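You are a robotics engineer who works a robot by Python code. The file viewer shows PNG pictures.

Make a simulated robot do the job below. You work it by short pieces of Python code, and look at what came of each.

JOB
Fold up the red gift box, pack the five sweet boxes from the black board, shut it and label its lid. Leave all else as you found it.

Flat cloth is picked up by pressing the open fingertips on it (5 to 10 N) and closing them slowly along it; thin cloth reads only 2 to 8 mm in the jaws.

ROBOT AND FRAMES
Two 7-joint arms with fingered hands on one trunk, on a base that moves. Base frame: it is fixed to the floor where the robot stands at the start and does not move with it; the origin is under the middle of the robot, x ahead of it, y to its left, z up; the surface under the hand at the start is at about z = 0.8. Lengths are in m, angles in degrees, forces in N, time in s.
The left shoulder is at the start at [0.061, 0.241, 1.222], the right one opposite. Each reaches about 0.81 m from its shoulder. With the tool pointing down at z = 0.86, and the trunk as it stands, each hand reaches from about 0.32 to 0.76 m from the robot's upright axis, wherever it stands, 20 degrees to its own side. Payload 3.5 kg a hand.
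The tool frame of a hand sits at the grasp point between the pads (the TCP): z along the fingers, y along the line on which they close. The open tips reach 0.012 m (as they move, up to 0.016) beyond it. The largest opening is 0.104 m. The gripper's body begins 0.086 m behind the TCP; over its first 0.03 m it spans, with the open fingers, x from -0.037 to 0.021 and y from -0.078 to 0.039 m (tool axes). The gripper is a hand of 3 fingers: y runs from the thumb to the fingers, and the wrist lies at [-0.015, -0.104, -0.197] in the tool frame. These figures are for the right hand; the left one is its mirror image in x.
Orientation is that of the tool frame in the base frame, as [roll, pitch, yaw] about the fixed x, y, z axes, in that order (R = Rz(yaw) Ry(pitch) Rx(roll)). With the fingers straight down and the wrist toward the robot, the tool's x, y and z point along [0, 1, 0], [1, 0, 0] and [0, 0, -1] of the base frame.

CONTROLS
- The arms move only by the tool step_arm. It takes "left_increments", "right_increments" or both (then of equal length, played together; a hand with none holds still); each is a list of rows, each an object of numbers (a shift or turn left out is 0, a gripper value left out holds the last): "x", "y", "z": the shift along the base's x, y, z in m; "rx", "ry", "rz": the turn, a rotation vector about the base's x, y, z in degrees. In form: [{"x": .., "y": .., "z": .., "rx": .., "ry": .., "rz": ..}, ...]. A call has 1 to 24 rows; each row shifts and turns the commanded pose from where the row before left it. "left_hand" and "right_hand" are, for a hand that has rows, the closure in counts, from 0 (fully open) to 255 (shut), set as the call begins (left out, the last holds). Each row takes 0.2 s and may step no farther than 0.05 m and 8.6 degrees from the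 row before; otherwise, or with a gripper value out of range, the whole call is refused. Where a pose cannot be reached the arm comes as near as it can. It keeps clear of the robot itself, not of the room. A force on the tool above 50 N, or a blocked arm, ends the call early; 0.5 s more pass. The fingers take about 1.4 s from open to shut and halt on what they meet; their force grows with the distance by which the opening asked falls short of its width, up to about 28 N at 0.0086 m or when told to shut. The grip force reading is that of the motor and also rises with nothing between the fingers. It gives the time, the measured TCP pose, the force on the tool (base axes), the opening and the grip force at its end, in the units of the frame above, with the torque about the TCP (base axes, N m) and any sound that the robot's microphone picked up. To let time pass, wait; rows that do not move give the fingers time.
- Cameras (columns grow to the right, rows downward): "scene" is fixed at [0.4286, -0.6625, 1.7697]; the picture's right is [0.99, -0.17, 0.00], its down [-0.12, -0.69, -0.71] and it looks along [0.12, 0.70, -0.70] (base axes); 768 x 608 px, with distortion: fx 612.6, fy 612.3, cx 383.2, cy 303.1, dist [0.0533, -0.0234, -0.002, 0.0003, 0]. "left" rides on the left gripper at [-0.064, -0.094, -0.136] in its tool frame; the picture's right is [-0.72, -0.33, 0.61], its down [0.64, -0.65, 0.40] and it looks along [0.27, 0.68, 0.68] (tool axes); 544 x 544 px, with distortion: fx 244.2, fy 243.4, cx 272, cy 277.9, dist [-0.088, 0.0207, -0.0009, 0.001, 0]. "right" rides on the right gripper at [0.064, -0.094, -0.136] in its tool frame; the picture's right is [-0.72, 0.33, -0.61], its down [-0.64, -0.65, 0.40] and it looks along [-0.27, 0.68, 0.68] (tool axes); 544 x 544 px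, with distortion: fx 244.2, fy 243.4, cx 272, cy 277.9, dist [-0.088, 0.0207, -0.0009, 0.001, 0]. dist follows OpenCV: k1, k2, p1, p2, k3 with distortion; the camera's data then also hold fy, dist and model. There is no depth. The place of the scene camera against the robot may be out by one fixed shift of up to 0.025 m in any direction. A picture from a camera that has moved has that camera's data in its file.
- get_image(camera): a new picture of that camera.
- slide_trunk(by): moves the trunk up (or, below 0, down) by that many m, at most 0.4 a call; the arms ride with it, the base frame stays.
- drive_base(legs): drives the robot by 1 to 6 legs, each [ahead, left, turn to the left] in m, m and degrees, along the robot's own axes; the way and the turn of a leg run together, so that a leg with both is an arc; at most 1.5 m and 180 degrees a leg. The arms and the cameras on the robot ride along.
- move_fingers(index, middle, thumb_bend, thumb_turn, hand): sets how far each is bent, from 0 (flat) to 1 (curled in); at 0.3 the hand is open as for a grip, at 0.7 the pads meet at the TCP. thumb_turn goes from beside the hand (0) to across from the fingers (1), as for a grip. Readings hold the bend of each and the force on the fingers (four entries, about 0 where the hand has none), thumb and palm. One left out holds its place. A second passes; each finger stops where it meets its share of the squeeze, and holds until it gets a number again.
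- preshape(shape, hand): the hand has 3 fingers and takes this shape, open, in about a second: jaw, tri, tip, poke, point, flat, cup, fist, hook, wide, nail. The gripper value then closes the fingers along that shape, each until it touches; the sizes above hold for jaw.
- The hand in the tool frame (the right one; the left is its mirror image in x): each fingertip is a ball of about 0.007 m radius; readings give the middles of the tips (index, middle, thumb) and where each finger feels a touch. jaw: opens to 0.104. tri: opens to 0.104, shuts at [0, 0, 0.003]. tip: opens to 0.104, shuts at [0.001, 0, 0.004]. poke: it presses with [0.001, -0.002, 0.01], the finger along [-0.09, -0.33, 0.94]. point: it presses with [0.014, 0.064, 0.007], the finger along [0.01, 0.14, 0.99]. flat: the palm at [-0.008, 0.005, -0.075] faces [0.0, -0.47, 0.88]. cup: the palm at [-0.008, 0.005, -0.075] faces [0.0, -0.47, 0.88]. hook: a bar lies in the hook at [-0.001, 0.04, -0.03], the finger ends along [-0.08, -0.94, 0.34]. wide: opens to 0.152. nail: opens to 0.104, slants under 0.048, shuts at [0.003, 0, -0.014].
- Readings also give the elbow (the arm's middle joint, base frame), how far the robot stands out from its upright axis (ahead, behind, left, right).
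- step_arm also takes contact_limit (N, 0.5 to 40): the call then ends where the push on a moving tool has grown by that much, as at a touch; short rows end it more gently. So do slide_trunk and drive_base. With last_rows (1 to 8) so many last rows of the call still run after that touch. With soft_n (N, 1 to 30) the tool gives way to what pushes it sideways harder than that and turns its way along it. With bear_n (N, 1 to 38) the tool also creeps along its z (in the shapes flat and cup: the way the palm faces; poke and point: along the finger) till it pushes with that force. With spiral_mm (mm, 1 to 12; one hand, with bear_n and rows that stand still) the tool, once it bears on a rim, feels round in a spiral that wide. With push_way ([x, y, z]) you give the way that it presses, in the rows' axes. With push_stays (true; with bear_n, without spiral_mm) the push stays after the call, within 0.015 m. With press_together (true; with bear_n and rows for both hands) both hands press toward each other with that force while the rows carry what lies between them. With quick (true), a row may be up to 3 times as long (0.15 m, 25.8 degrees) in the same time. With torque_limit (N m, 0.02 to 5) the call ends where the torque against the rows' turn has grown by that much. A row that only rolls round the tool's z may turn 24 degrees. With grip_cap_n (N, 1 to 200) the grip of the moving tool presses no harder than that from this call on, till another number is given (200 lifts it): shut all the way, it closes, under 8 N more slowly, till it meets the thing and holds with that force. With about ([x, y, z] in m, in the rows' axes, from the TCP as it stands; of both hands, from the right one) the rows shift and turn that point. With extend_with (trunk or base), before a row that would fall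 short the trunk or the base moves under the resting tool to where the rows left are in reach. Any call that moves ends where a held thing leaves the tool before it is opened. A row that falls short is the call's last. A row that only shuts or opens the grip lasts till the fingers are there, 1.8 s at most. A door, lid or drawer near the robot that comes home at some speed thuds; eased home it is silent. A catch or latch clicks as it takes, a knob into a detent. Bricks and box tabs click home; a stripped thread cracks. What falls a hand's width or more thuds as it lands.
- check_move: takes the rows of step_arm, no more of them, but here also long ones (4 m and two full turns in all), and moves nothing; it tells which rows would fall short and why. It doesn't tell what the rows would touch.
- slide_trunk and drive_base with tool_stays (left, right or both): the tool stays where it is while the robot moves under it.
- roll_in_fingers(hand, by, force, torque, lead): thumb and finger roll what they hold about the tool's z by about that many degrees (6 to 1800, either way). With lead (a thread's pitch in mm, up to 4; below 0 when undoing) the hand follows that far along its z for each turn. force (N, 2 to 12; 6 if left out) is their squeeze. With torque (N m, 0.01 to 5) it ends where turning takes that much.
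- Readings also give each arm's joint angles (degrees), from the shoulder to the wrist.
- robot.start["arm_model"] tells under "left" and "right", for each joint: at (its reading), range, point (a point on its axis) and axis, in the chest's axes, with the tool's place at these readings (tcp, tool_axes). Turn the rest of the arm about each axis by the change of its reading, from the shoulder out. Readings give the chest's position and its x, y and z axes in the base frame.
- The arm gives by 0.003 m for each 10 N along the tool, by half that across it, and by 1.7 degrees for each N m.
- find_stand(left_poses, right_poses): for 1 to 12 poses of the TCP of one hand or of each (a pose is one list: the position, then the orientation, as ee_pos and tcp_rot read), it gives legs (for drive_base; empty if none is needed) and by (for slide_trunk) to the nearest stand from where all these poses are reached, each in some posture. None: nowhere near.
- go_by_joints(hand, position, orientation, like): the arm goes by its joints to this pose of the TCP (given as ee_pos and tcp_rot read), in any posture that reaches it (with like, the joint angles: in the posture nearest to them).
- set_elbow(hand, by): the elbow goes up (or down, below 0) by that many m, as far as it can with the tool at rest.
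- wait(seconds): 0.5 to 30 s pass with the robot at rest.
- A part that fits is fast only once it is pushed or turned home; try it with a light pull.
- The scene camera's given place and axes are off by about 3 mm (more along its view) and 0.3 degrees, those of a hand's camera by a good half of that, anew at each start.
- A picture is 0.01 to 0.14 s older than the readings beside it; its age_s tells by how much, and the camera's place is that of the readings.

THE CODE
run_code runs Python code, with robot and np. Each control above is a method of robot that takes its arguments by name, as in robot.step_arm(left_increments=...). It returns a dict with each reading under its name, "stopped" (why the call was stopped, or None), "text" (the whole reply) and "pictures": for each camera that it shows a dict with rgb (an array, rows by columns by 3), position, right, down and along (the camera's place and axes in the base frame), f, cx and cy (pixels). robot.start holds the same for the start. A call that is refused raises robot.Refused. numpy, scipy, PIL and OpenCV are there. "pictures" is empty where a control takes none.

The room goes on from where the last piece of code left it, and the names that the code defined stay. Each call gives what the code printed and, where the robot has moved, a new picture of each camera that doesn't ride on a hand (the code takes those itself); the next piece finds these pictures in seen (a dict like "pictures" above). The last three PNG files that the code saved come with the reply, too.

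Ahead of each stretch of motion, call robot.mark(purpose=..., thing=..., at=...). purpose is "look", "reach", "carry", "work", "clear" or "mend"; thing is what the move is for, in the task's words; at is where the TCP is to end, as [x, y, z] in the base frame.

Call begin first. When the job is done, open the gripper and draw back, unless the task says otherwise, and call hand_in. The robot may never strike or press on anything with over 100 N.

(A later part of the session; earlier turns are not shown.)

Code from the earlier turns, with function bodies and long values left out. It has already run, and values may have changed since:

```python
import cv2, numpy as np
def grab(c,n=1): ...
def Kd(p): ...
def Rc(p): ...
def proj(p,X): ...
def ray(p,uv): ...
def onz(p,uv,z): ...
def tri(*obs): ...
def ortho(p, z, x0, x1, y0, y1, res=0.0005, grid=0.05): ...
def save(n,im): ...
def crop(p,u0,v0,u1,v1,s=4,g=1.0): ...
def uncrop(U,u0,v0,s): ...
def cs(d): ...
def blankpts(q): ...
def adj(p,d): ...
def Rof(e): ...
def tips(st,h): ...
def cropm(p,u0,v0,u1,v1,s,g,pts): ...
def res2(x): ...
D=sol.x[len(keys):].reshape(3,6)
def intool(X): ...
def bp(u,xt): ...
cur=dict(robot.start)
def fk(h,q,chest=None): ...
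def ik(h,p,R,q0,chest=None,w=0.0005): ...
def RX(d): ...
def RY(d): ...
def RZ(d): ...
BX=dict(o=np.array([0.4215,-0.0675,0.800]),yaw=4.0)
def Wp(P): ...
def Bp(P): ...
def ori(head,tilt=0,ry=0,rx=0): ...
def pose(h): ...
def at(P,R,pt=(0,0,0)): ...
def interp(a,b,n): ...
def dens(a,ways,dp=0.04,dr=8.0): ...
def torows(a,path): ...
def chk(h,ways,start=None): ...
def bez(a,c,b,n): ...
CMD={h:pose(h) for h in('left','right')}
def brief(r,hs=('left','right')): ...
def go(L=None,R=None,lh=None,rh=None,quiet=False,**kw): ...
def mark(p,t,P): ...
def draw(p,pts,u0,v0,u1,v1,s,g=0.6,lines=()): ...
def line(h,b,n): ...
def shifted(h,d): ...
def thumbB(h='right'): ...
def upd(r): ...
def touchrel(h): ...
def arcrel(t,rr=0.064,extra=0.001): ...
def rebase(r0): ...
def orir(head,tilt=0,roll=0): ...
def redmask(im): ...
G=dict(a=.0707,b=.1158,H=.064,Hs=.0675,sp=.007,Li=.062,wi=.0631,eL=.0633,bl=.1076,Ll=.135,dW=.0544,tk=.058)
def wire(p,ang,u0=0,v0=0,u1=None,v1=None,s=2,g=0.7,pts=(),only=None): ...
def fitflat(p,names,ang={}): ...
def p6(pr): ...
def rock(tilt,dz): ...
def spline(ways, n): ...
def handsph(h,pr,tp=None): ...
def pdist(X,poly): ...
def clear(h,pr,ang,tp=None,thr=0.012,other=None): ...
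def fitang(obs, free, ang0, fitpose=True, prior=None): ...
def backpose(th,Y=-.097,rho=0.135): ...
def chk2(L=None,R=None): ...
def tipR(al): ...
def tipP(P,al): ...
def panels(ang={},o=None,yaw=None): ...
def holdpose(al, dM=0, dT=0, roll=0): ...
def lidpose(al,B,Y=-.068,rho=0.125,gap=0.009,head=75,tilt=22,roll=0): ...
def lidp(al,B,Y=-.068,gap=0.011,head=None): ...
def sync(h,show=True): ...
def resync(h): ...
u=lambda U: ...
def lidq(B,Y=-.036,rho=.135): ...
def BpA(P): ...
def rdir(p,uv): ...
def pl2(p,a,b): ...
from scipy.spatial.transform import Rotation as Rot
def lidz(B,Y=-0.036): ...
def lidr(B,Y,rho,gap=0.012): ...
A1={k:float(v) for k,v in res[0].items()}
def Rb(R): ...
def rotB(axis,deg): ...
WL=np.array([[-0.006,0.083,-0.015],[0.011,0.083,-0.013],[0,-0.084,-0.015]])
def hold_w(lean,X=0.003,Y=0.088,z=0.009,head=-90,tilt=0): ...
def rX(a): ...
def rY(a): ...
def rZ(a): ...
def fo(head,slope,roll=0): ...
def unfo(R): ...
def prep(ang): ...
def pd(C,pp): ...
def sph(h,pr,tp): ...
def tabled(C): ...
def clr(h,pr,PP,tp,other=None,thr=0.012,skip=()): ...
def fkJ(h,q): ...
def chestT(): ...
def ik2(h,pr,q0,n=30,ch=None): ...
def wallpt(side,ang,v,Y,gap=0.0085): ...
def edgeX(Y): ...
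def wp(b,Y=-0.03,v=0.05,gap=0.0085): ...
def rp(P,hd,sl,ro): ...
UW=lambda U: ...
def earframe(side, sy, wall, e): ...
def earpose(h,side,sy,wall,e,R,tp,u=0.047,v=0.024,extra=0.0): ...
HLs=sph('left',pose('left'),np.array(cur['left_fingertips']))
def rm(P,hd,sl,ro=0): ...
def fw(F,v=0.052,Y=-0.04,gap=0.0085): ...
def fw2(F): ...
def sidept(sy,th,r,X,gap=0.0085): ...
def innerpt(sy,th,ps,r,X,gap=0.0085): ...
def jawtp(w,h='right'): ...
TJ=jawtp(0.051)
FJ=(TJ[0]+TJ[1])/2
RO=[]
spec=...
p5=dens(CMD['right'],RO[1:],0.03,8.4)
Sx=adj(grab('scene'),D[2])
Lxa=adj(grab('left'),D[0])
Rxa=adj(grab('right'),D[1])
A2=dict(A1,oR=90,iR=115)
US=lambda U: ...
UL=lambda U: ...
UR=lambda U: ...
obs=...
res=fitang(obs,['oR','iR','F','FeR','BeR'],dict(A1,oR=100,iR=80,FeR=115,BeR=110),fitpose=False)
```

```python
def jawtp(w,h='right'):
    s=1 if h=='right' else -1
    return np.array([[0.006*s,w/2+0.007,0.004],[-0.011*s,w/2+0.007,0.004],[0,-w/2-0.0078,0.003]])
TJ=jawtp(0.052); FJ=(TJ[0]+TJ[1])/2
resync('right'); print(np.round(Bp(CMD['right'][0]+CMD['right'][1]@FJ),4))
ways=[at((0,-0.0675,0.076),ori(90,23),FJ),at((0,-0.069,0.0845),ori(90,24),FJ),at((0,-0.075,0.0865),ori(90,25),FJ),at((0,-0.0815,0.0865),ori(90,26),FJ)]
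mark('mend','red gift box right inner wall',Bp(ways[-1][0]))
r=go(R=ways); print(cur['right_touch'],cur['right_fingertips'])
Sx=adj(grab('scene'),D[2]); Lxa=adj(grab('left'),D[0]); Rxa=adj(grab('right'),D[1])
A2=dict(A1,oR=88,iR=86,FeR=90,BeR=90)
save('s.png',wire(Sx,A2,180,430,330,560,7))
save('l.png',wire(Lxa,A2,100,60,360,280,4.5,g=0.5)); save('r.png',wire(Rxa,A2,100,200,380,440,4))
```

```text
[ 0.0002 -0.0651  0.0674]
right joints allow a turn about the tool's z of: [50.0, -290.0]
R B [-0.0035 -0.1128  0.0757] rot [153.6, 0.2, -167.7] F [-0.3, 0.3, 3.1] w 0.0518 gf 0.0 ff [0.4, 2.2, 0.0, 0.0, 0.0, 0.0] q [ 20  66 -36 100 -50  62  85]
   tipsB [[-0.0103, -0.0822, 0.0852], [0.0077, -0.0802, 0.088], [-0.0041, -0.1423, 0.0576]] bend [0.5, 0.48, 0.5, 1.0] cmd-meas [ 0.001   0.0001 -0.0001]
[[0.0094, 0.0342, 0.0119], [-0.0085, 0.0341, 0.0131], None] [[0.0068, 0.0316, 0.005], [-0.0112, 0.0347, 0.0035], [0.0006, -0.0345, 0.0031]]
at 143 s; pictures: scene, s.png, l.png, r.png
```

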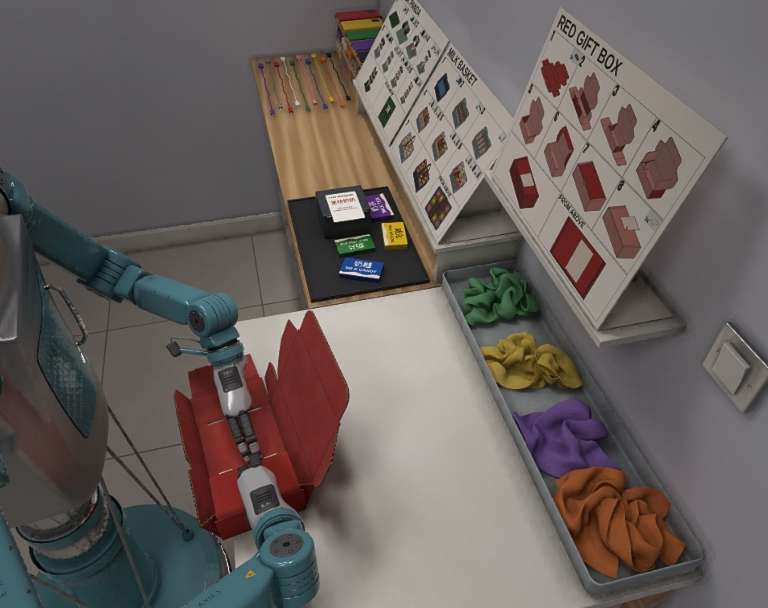

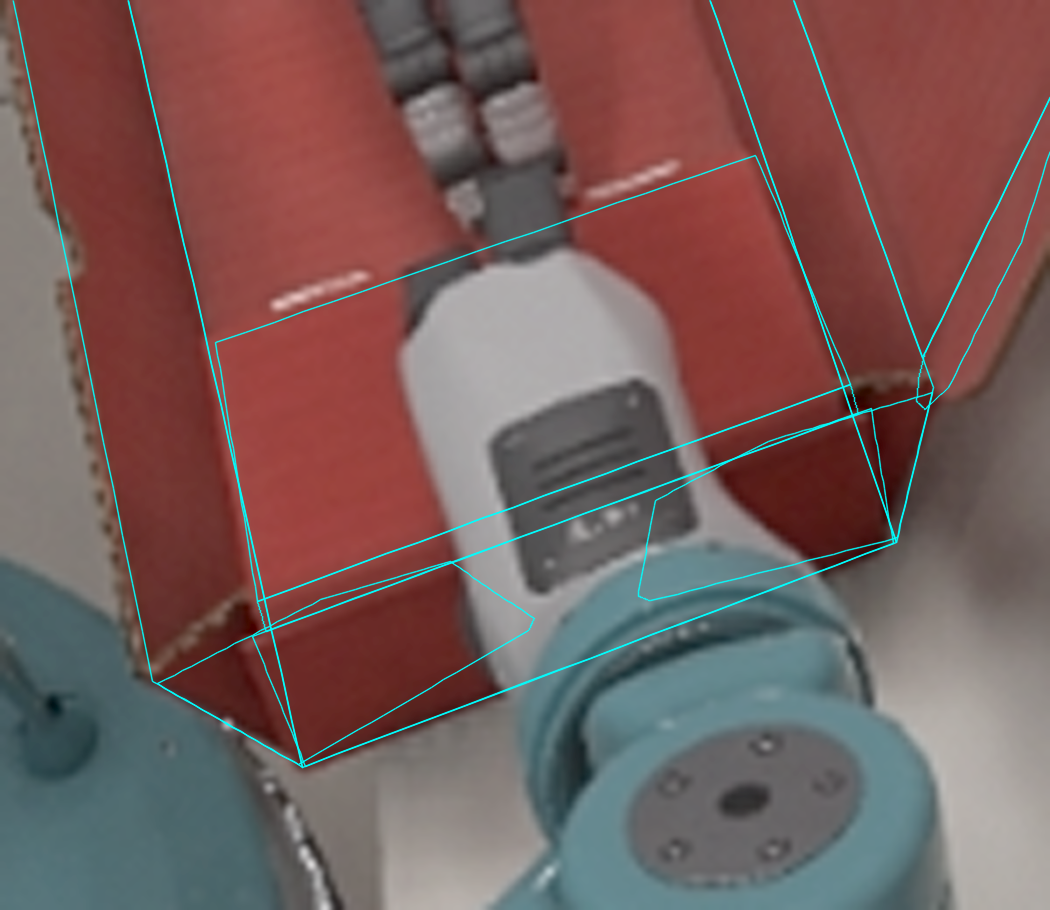

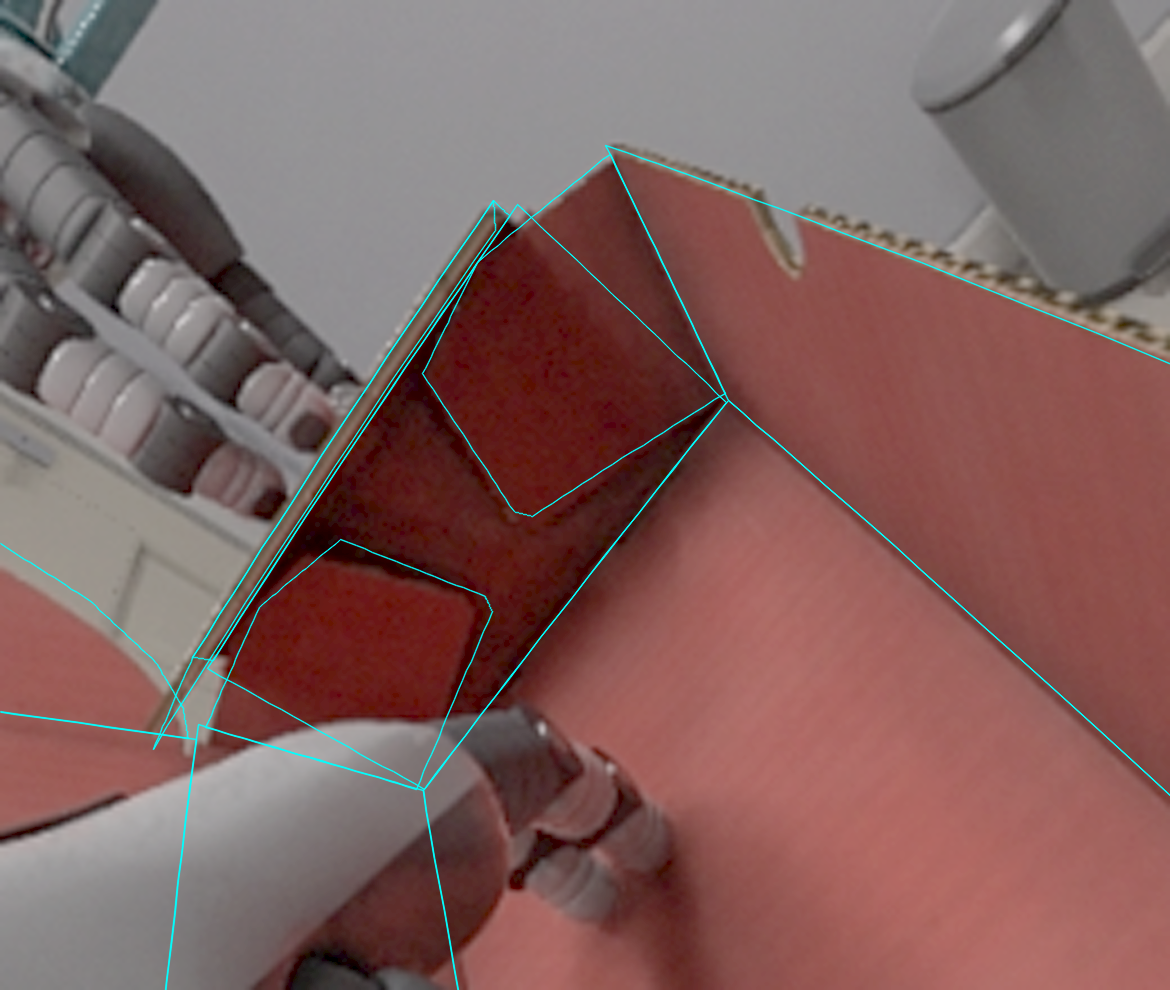

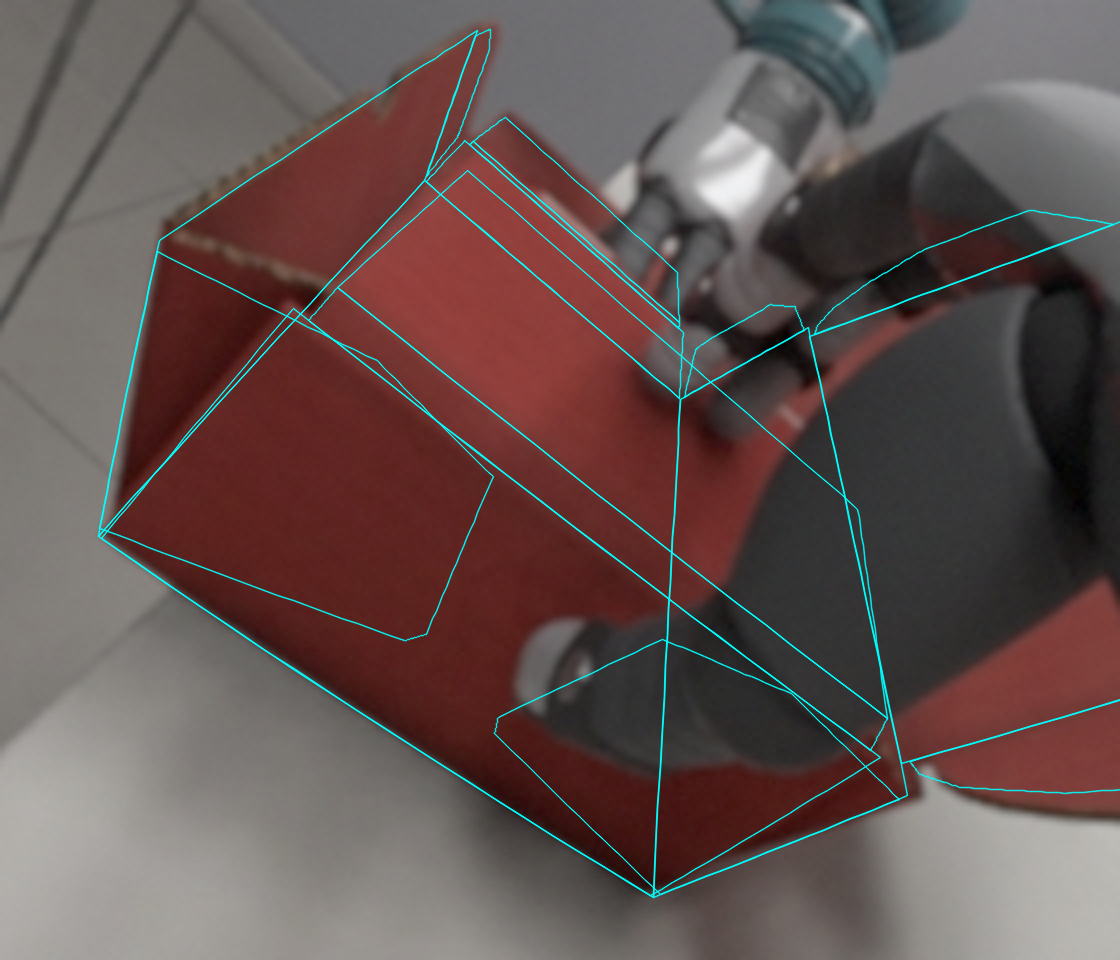

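```python
TJ=jawtp(0.0326); FJ=(TJ[0]+TJ[1])/2
print(np.round(Bp(CMD['right'][0]+CMD['right'][1]@FJ),4))
ways=[at((0,-0.090,0.0815),ori(90,26),FJ),at((0,-0.088,0.076),ori(90,25),FJ),at((0,-0.0855,0.069),ori(90,24),FJ),at((0,-0.0845,0.063),ori(90,23),FJ)]
mark('work','red gift box right inner wall',Bp(ways[-1][0]))
r=go(R=ways,rh=176,contact_limit=9); print(cur['right_touch'],cur['right_fingertips'])
Sx=adj(grab('scene'),D[2]); Lxa=adj(grab('left'),D[0]); Rxa=adj(grab('right'),D[1])
A2=dict(A1,oR=88,iR=125,FeR=90,BeR=90)
save('s.png',wire(Sx,A2,180,430,330,560,7))
save('l.png',wire(Lxa,A2,100,60,360,280,4.5,g=0.5)); save('r.png',wire(Rxa,A2,70,170,380,440,3.6))
```

```text
[-0.     -0.0902  0.0822]
STOP: stopped in row 3 (right hand): the held thing left the tool; the commanded pose is now the measured one
right joints allow a turn about the tool's z of: [50.0, -290.0] | stopped in row 3 (right hand): the held thing left the tool; the commanded pose is now the measured one
R B [-0.0008 -0.1126  0.077 ] rot [153.8, 0.3, -167.6] F [1.0, -1.4, 2.4] w 0.0328 gf 0.1 ff [0.6, 2.8, 0.0, 0.1, 0.0, 0.1] q [ 20  66 -36 100 -50  62  86]
   tipsB [[-0.0074, -0.0878, 0.0842], [0.0098, -0.0919, 0.0838], [-0.0005, -0.1329, 0.0637]] bend [0.56, 0.59, 0.58, 1.0] cmd-meas [0. 0. 0.]
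[[0.0102, 0.0276, 0.0117], [-0.0078, 0.0188, 0.0111], None] [[0.0065, 0.0254, 0.0044], [-0.0107, 0.0215, 0.0031], [-0.0002, -0.0241, 0.003]]
at 145 s; pictures: scene, s.png, l.png, r.png
```

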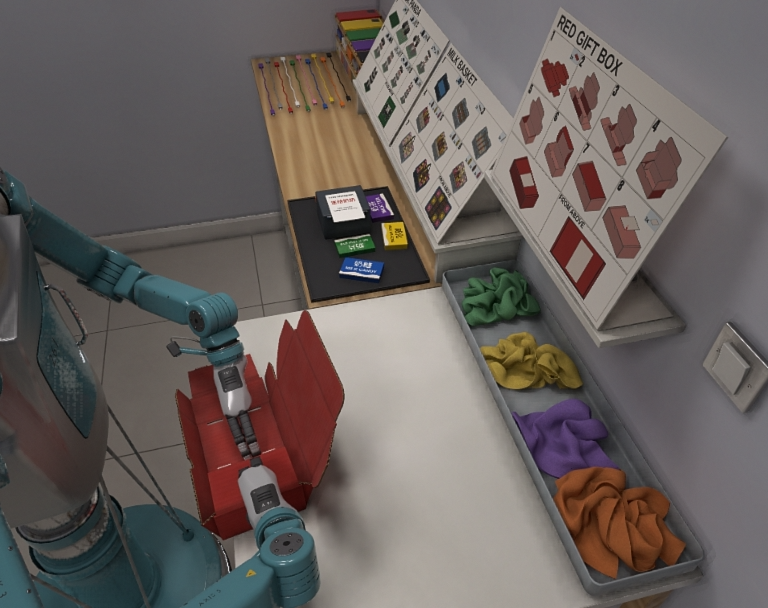

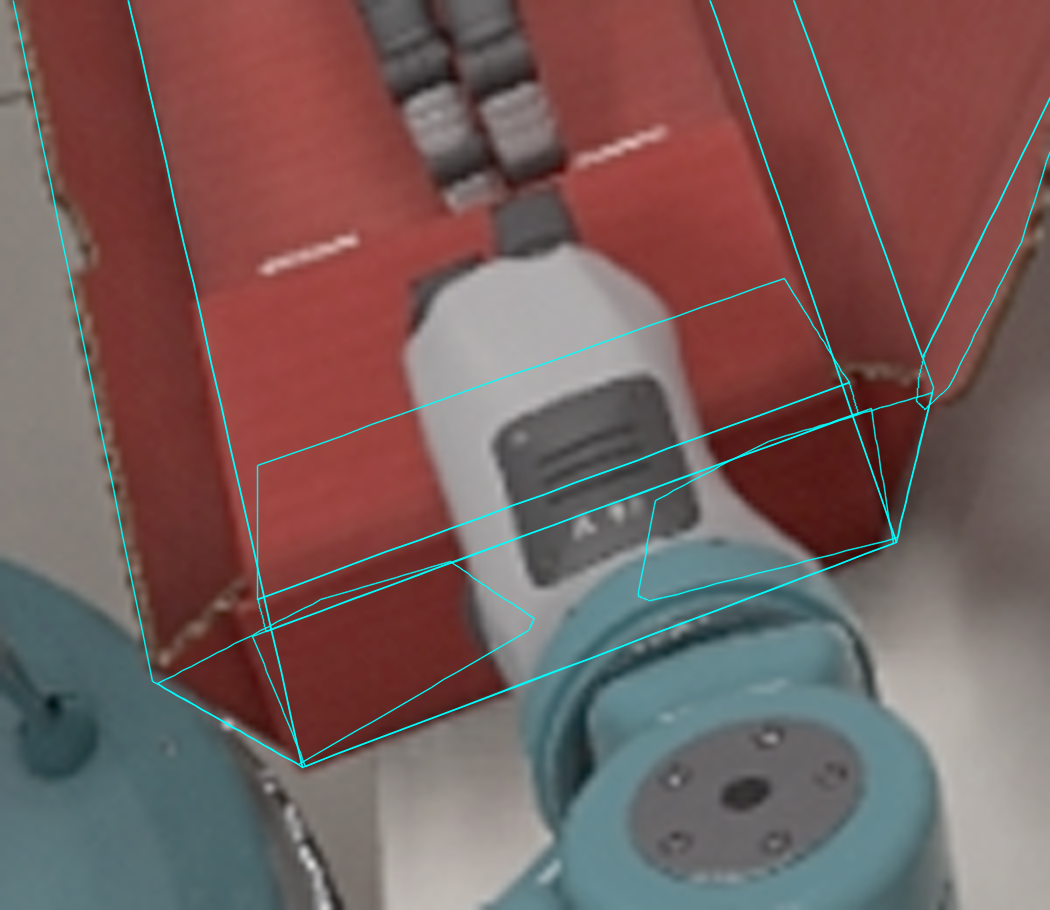

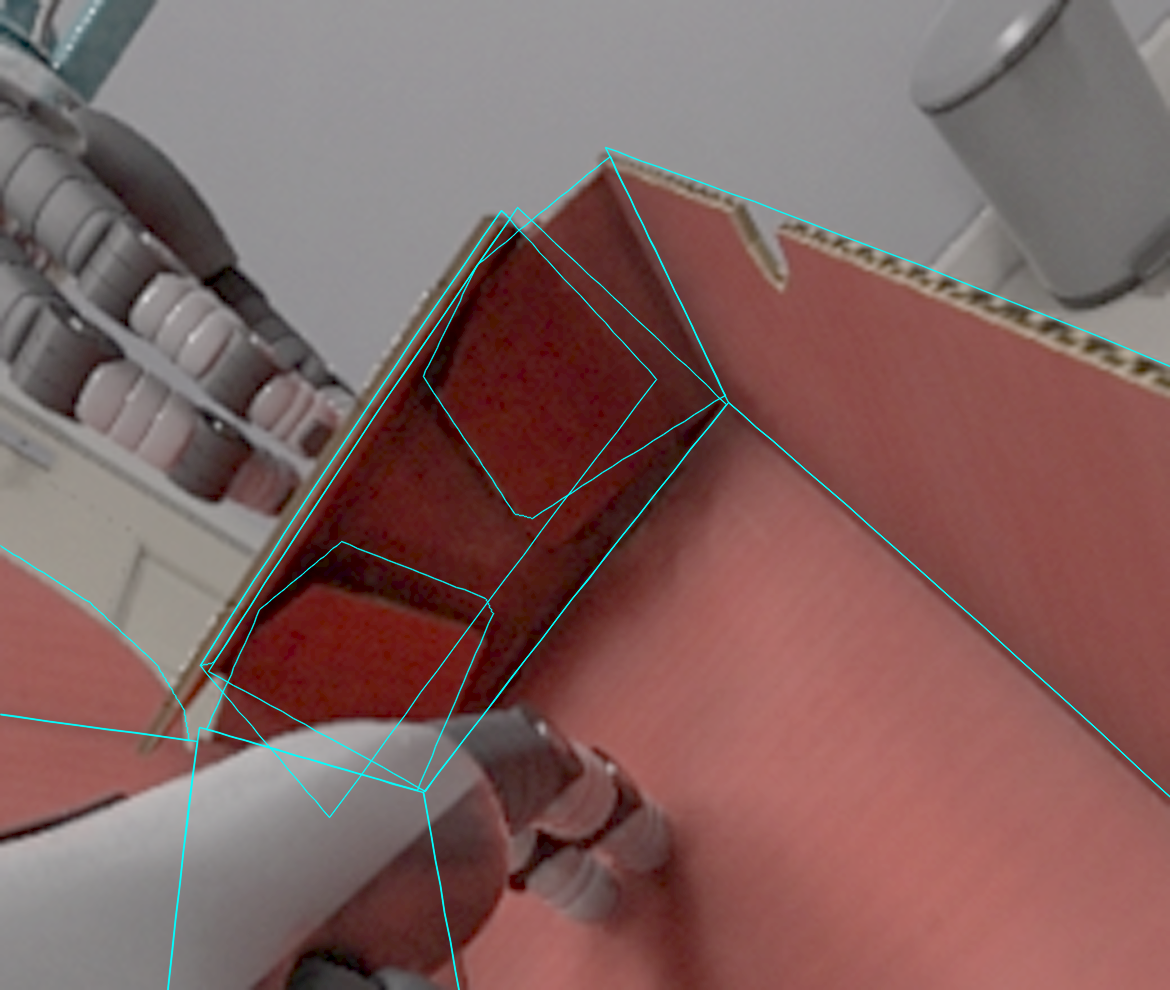

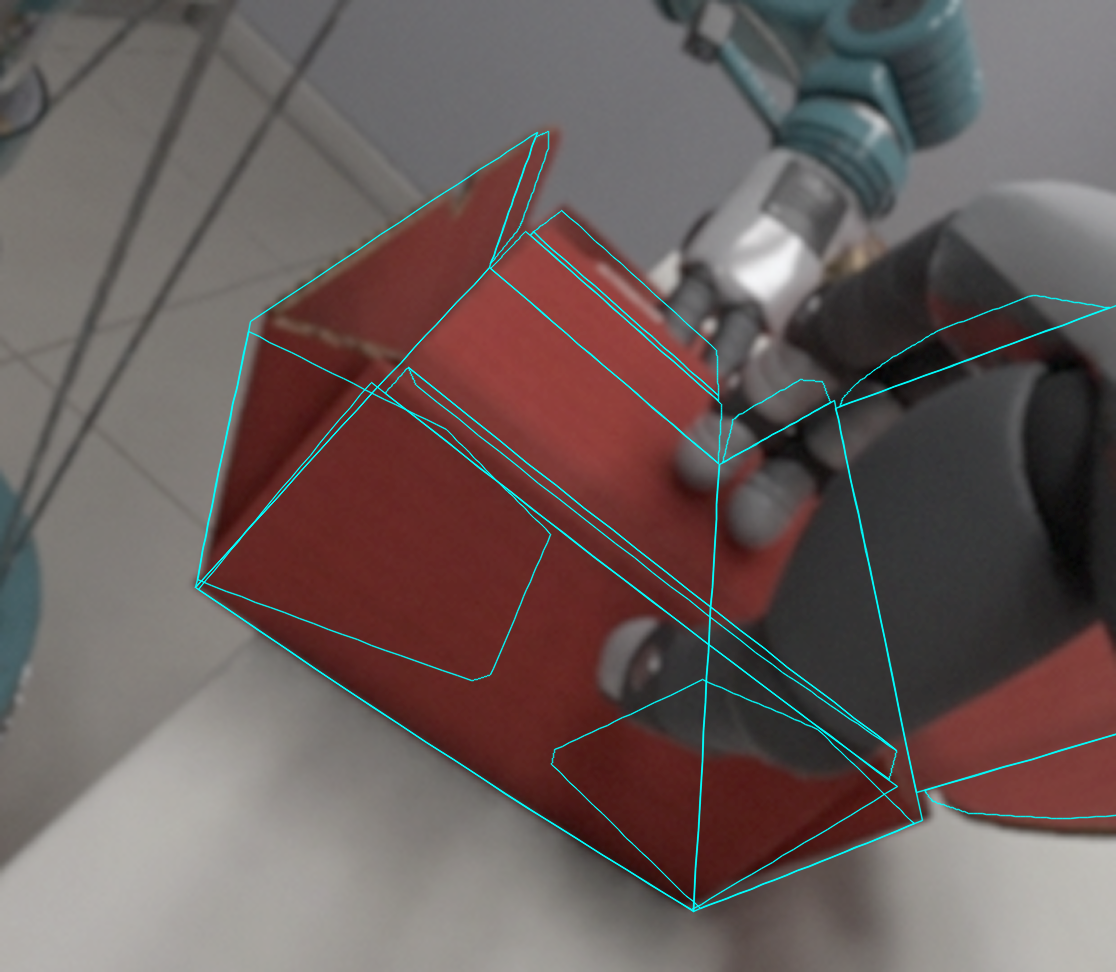

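```python
resync('left'); resync('right')
WLm=np.array(cur['left_fingertips']); print(WLm,np.round(BpA(tips(cur,'left')),4),cur['left_wrist_force'],np.round(BpA([CMD['left'][0]+CMD['left'][1]@t for t in WL]),4))
PV=(WL[0]+WL[1])/2
def piv(head,tilt,z=0.001,P=(0.009,0.006),roll=3):
    R=ori(head,tilt); hdv=rZ(BX['yaw']+head)@np.array([1,0,0]); R=Rot.from_rotvec(hdv*np.radians(-roll)).as_matrix()@R
    return at((P[0],P[1],z),R,PV)
print(np.round(BpA([piv(-90,0)[0]+piv(-90,0)[1]@t for t in WL]),4))
def actual(pr,dz=0.007): return (pr[0]+np.array([0,0,dz]),pr[1])
RSp=sph('right',pose('right'),np.array(cur['right_fingertips']))
for hd,tl in ((-88,-8),(-84,-16),(-78,-22),(-70,-27),(-62,-29),(-54,-29),(-46,-28),(-39,-25),(-34,-19),(-33,-12),(-37,-10),(-42,-10),(-46,-10),(-49,-10),(-52,-10)):
    pr=actual(piv(hd,tl)); c=clr('left',pr,prep(dict(A1,F=71,FeL=-2,oR=88,iR=70,FeR=90)),WL,RSp,thr=0.02,skip=('idx-base','mid-base','idx-table','mid-table'))
    Fw=None
    if tl>=-12:
        for F in range(68,110):
            cc=clr('left',pr,prep(dict(F=F,FeL=-2)),WL,thr=0.0,skip=('idx-base','mid-base','idx-table','mid-table'))
            if not any(k.endswith(('-F','-FeL')) for k in cc) and hd>-80: Fw=F; break
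    print(hd,tl,np.round(Bp(pr[0]+pr[1]@WL[2]),3),Fw,c)
print(chk2(L=[piv(-78,-22),piv(-54,-29),piv(-34,-19),piv(-33,-12),piv(-49,-10)]))
```

```text
[[-0.0065  0.0825 -0.0152]
 [ 0.011   0.0825 -0.0125]
 [-0.0001 -0.0841 -0.0157]] [[-0.0002  0.0064  0.0091]
 [ 0.0174  0.0063  0.0079]
 [ 0.0074  0.173   0.0073]] [4.9, -0.9, 24.3] [[-0.0054  0.0114 -0.0065]
 [ 0.0117  0.0108 -0.0073]
 [ 0.0058  0.1781 -0.0061]]
[[ 0.0006  0.006   0.0024]
 [ 0.0174  0.006  -0.0004]
 [ 0.0066  0.173   0.0021]]
-88 -8 [0.002 0.171 0.032] None {}
-84 -16 [-0.008  0.165  0.055] None {}
-78 -22 [-0.022  0.157  0.072] None {}
-70 -27 [-0.04   0.146  0.085] None {}
-62 -29 [-0.058  0.135  0.09 ] None {}
-54 -29 [-0.075  0.125  0.09 ] None {}
-46 -28 [-0.092  0.113  0.087] None {'thb-F': 17, 'thb-FeL': 19}
-39 -25 [-0.108  0.102  0.08 ] None {'thb-F': 15}
-34 -19 [-0.121  0.094  0.063] None {'thb-F': 17}
-33 -12 [-0.128  0.094  0.044] 68 {'thbP-F': 12, 'thb-F': 16}
-37 -10 [-0.123  0.104  0.038] 68 {'thbP-F': 6, 'thb-F': 10, 'thbP-FeL': 19, 'thb-FeL': 19}
-42 -10 [-0.114  0.115  0.038] 68 {'thbP-F': 3, 'thb-F': 3, 'thbP-FeL': 8, 'thb-FeL': 6}
-46 -10 [-0.106  0.124  0.038] 76 {'thbP-F': -2, 'thb-F': -4, 'thbP-FeL': 0, 'thb-FeL': -3}
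-49 -10 [-0.099  0.129  0.038] 81 {'thbP-F': -3, 'thb-F': -5, 'thbP-FeL': -1, 'thb-FeL': -7}
-52 -10 [-0.093  0.135  0.038] 88 {'thbP-F': 2, 'thb-F': 1, 'thbP-FeL': 1, 'thb-FeL': -10}
every row is in reach
left fingertips at the last pose, as now bent (base frame): [[0.3, -0.054, 0.801], [0.31, -0.041, 0.798], [0.175, 0.05, 0.836]]
at 145 s; pictures: scene
```

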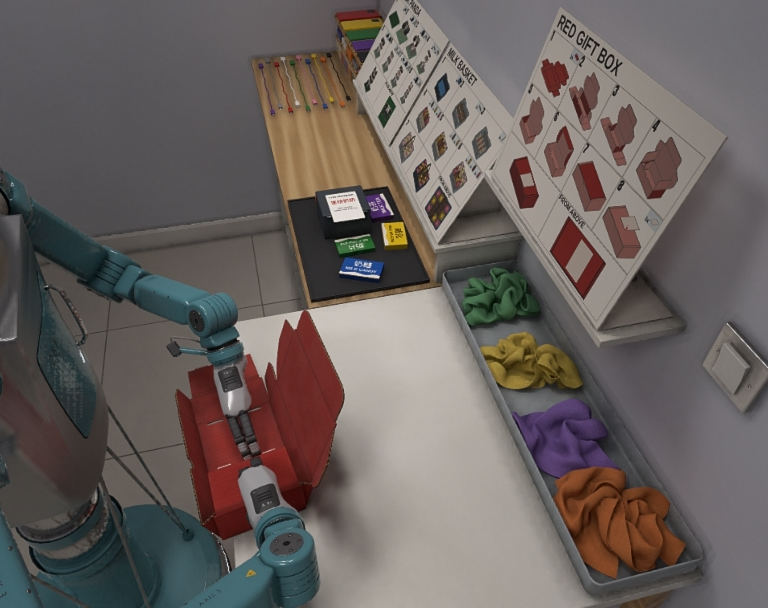

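```python
spec=((-88,-8,-0.003),(-84,-16,-0.001),(-78,-22,0),(-70,-26,0),(-62,-27,0),(-54,-27,0),(-46,-26,0),(-40,-21,0),(-37.5,-14,0),(-41,-10.5,0),(-46,-10,0),(-50,-10,0),(-53,-10,0))
Lp=[piv(h_,t_,z_,P=(0.008,0.007)) for h_,t_,z_ in spec]
PPa=prep(dict(A1,F=71,FeL=-2))
for s_,pr in zip(spec[4:10],Lp[4:10]): print(s_,clr('left',actual(pr,0.008),PPa,WL,thr=0.02,skip=('idx-base','mid-base','idx-table','mid-table')))
Lp=dens(CMD['left'],Lp,0.048,8.5); print(len(Lp))
TJ=jawtp(0.052); FJ=(TJ[0]+TJ[1])/2
Rp=[at((0,-0.083,0.092),ori(90,27),FJ),at((0,-0.084,0.098),ori(90,29),FJ),at((0,-0.085,0.101),ori(90,31),FJ)]
t=chk2(L=Lp,R=Rp); assert t.startswith('every'),t
mark('work','red gift box front wall',Bp(Lp[-1][0]))
r=go(L=Lp,R=Rp,rh=130); print(cur['left_touch'],cur['right_touch'])
Sx=adj(grab('scene'),D[2]); Lxa=adj(grab('left'),D[0]); Rxa=adj(grab('right'),D[1])
A2=dict(A1,oR=85,iR=68,FeR=90,BeR=90,F=88,B=79)
save('s.png',wire(Sx,A2,160,350,350,560,5))
save('l.png',wire(Lxa,A2,0,0,544,400,2.2,g=0.6)); save('r.png',wire(Rxa,A2,70,150,380,440,3.6))
```

```text
(-62, -27, 0) {}
(-54, -27, 0) {}
(-46, -26, 0) {'thb-F': 12, 'thb-FeL': 14}
(-40, -21, 0) {'thb-F': 12, 'thb-FeL': 15}
(-37.5, -14, 0) {'thbP-F': 13, 'thb-F': 12, 'thb-FeL': 18}
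(-41, -10.5, 0) {'thbP-F': 5, 'thb-F': 6, 'thbP-FeL': 10, 'thb-FeL': 9}
16
left joints allow a turn about the tool's z of: [130.0, -60.0] | right joints allow a turn about the tool's z of: [60.0, -280.0]
L B [-0.0416  0.0693  0.0099] rot [-171.0, 2.9, 49.3] F [-2.1, 1.5, 18.6] w 0.1513 gf 0.0 ff [0.0, 18.7, 0.0, 0.0, 0.1, 0.0] q [ 39  13 -74 110  25 -78  29]
   tipsB [[0.0037, -0.0016, 0.0123], [0.0143, 0.0113, 0.0094], [-0.0864, 0.1355, 0.0365]] bend [0.14, 0.18, 0.0, 1.0] cmd-meas [-0.0037  0.0027 -0.0091]
R B [-0.0024 -0.1165  0.0882] rot [149.4, 0.1, -167.6] F [-0.5, 0.3, 0.5] w 0.051 gf 0.0 ff [0.9, 0.0, 0.0, 0.0, 0.0, 0.0] q [ 18  66 -34  98 -44  65  82]
   tipsB [[-0.0088, -0.0855, 0.1014], [0.0087, -0.087, 0.1015], [-0.0026, -0.1439, 0.0682]] bend [0.5, 0.51, 0.5, 1.0] cmd-meas [-0.0003  0.0011 -0.0008]
[None, [0.0148, 0.0831, -0.0062], None] [[0.0102, 0.035, 0.0119], None, None]
at 149 s; pictures: scene, s.png, l.png, r.png
```

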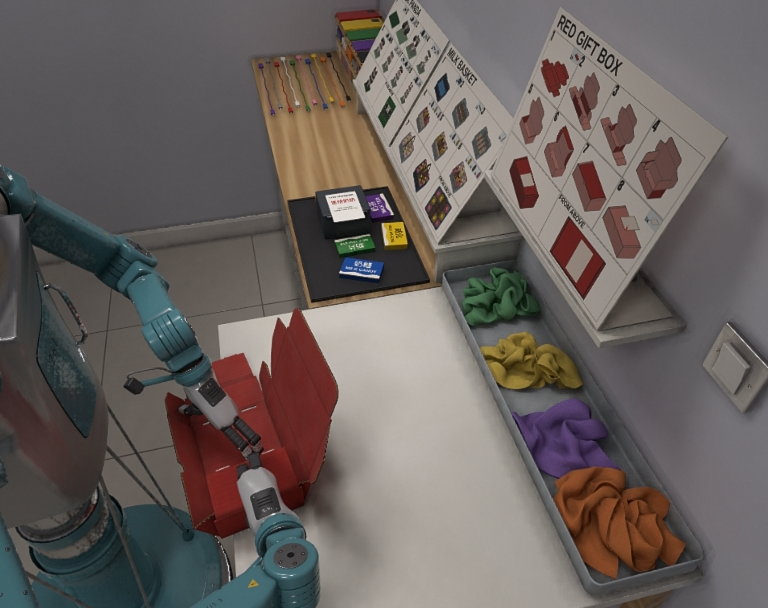

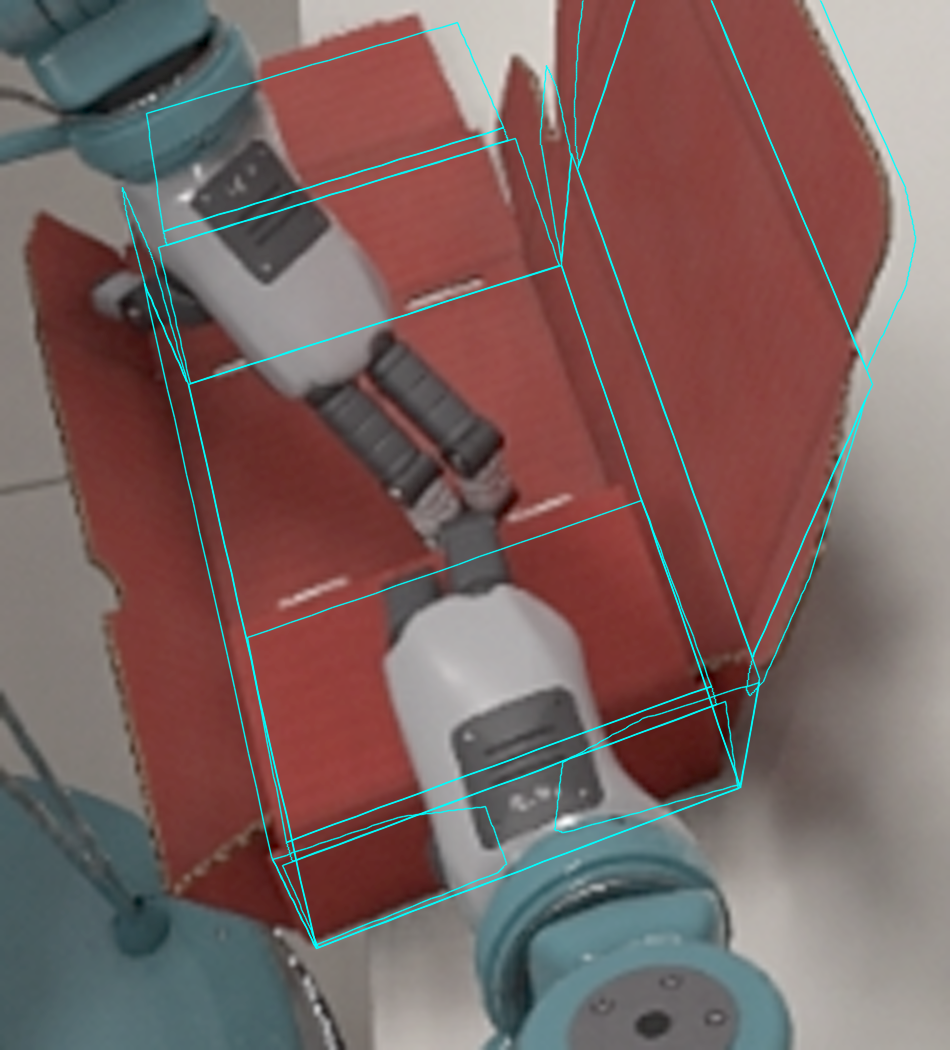

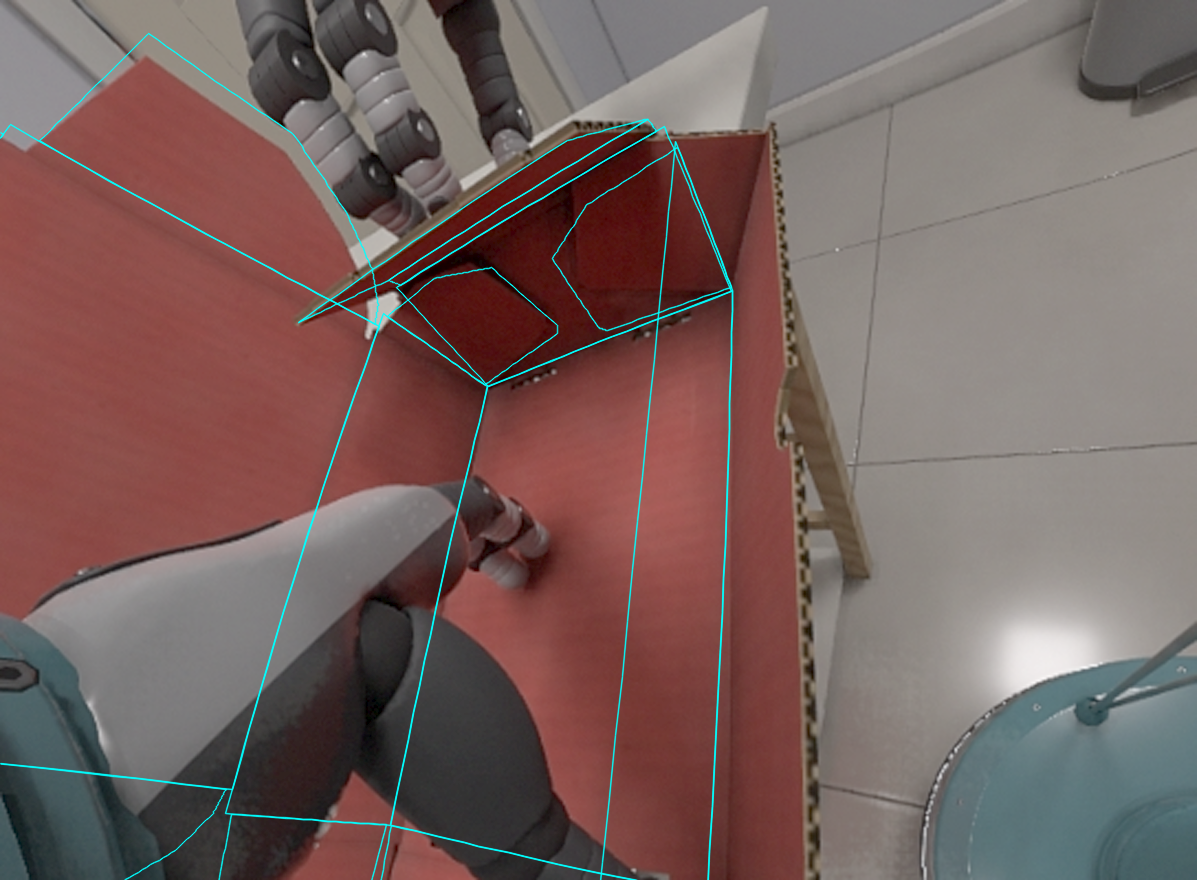

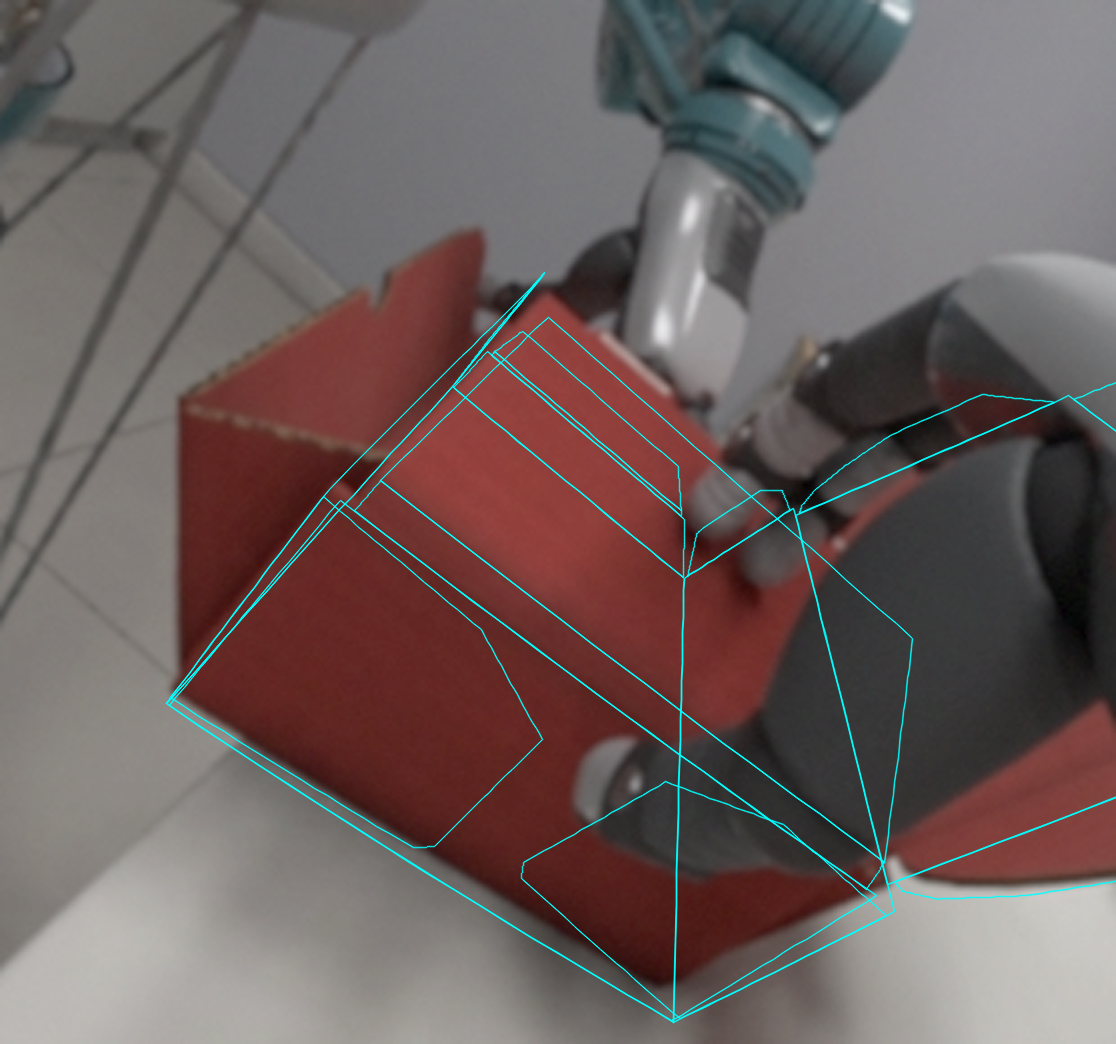

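```python
US=lambda U: uncrop(U,160,350,5); UL=lambda U: uncrop(U,0,0,2.2); UR=lambda U: uncrop(U,70,150,3.6)
obs=[(Sx,'base',2,US((312,940))),(Sx,'base',1,US((718,777))),(Sx,'iR',1,US((625,487))),(Sx,'F',2,US((168,893))),(Sx,'iL',1,US((419,17))),(Sx,'oL',1,US((480,131))),(Sx,'FeL',3,US((42,213))),(Sx,'BeL',3,US((515,57))),(Sx,'lid',2,US((856,350))),(Sx,'oR',2,US((270,838))),
(Lxa,'F',2,UL((772,124))),(Lxa,'base',2,UL((733,291))),(Lxa,'iR',1,UL((298,324))),(Lxa,'iR',2,UL((575,123))),(Lxa,'dR',5,UL((147,57))),(Lxa,'base',1,UL((488,387))),
(Rxa,'F',2,UR((180,399))),(Rxa,'base',2,UR((174,693))),(Rxa,'base',1,UR((662,985))),(Rxa,'iR',2,UR((548,294))),(Rxa,'oR',2,UR((338,480)))]
res=fitang(obs,['oR','iR','F','B','lid'],dict(A1,oR=87,iR=68,F=60,FeR=92,BeR=92))
BX['o']=res[1].copy(); BX['yaw']=float(res[2]); A2={k:float(v) for k,v in res[0].items()}
print([(Y,round(edgeX(Y),4)) for Y in (-0.116,0,0.116,0.17,0.25)])
print(np.round(BpA(tips(cur,'right')),4),np.round(BpA(tips(cur,'left')),4))
save('s.png',wire(Sx,A2,160,350,350,560,5)); save('l.png',wire(Lxa,A2,100,0,544,544,2.0,g=0.6))
```

```text
{'B': 69.5, 'lid': 3.3, 'BeL': -7.2, 'BeR': 92.0, 'dR': 31.6, 'dL': -5.1, 'tuck': -1.6, 'F': 62.3, 'FeR': 92.0, 'FeL': -2.0, 'oR': 84.5, 'iR': 65.4} [ 0.2908 -0.0501  0.8005] 14.05 res [1.6 1.8 0.6 1.  0.1 0.2 0.4 2.8 1.7 3.7 0.5 2.6 2.7 1.  0.8 4.5 0.9 2.8
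 0.9 1.4 0.6]
[(-0.116, np.float64(-0.052)), (0, np.float64(-0.0311)), (0.116, np.float64(-0.0102)), (0.17, np.float64(-0.0004)), (0.25, np.float64(0.014))]
[[-0.0052 -0.0919  0.1014]
 [ 0.0123 -0.0938  0.1015]
 [-0.0007 -0.1504  0.0682]] [[ 0.0097 -0.0083  0.0123]
 [ 0.0207  0.0043  0.0094]
 [-0.0763  0.1313  0.0365]]
at 149 s; pictures: s.png, l.png
```

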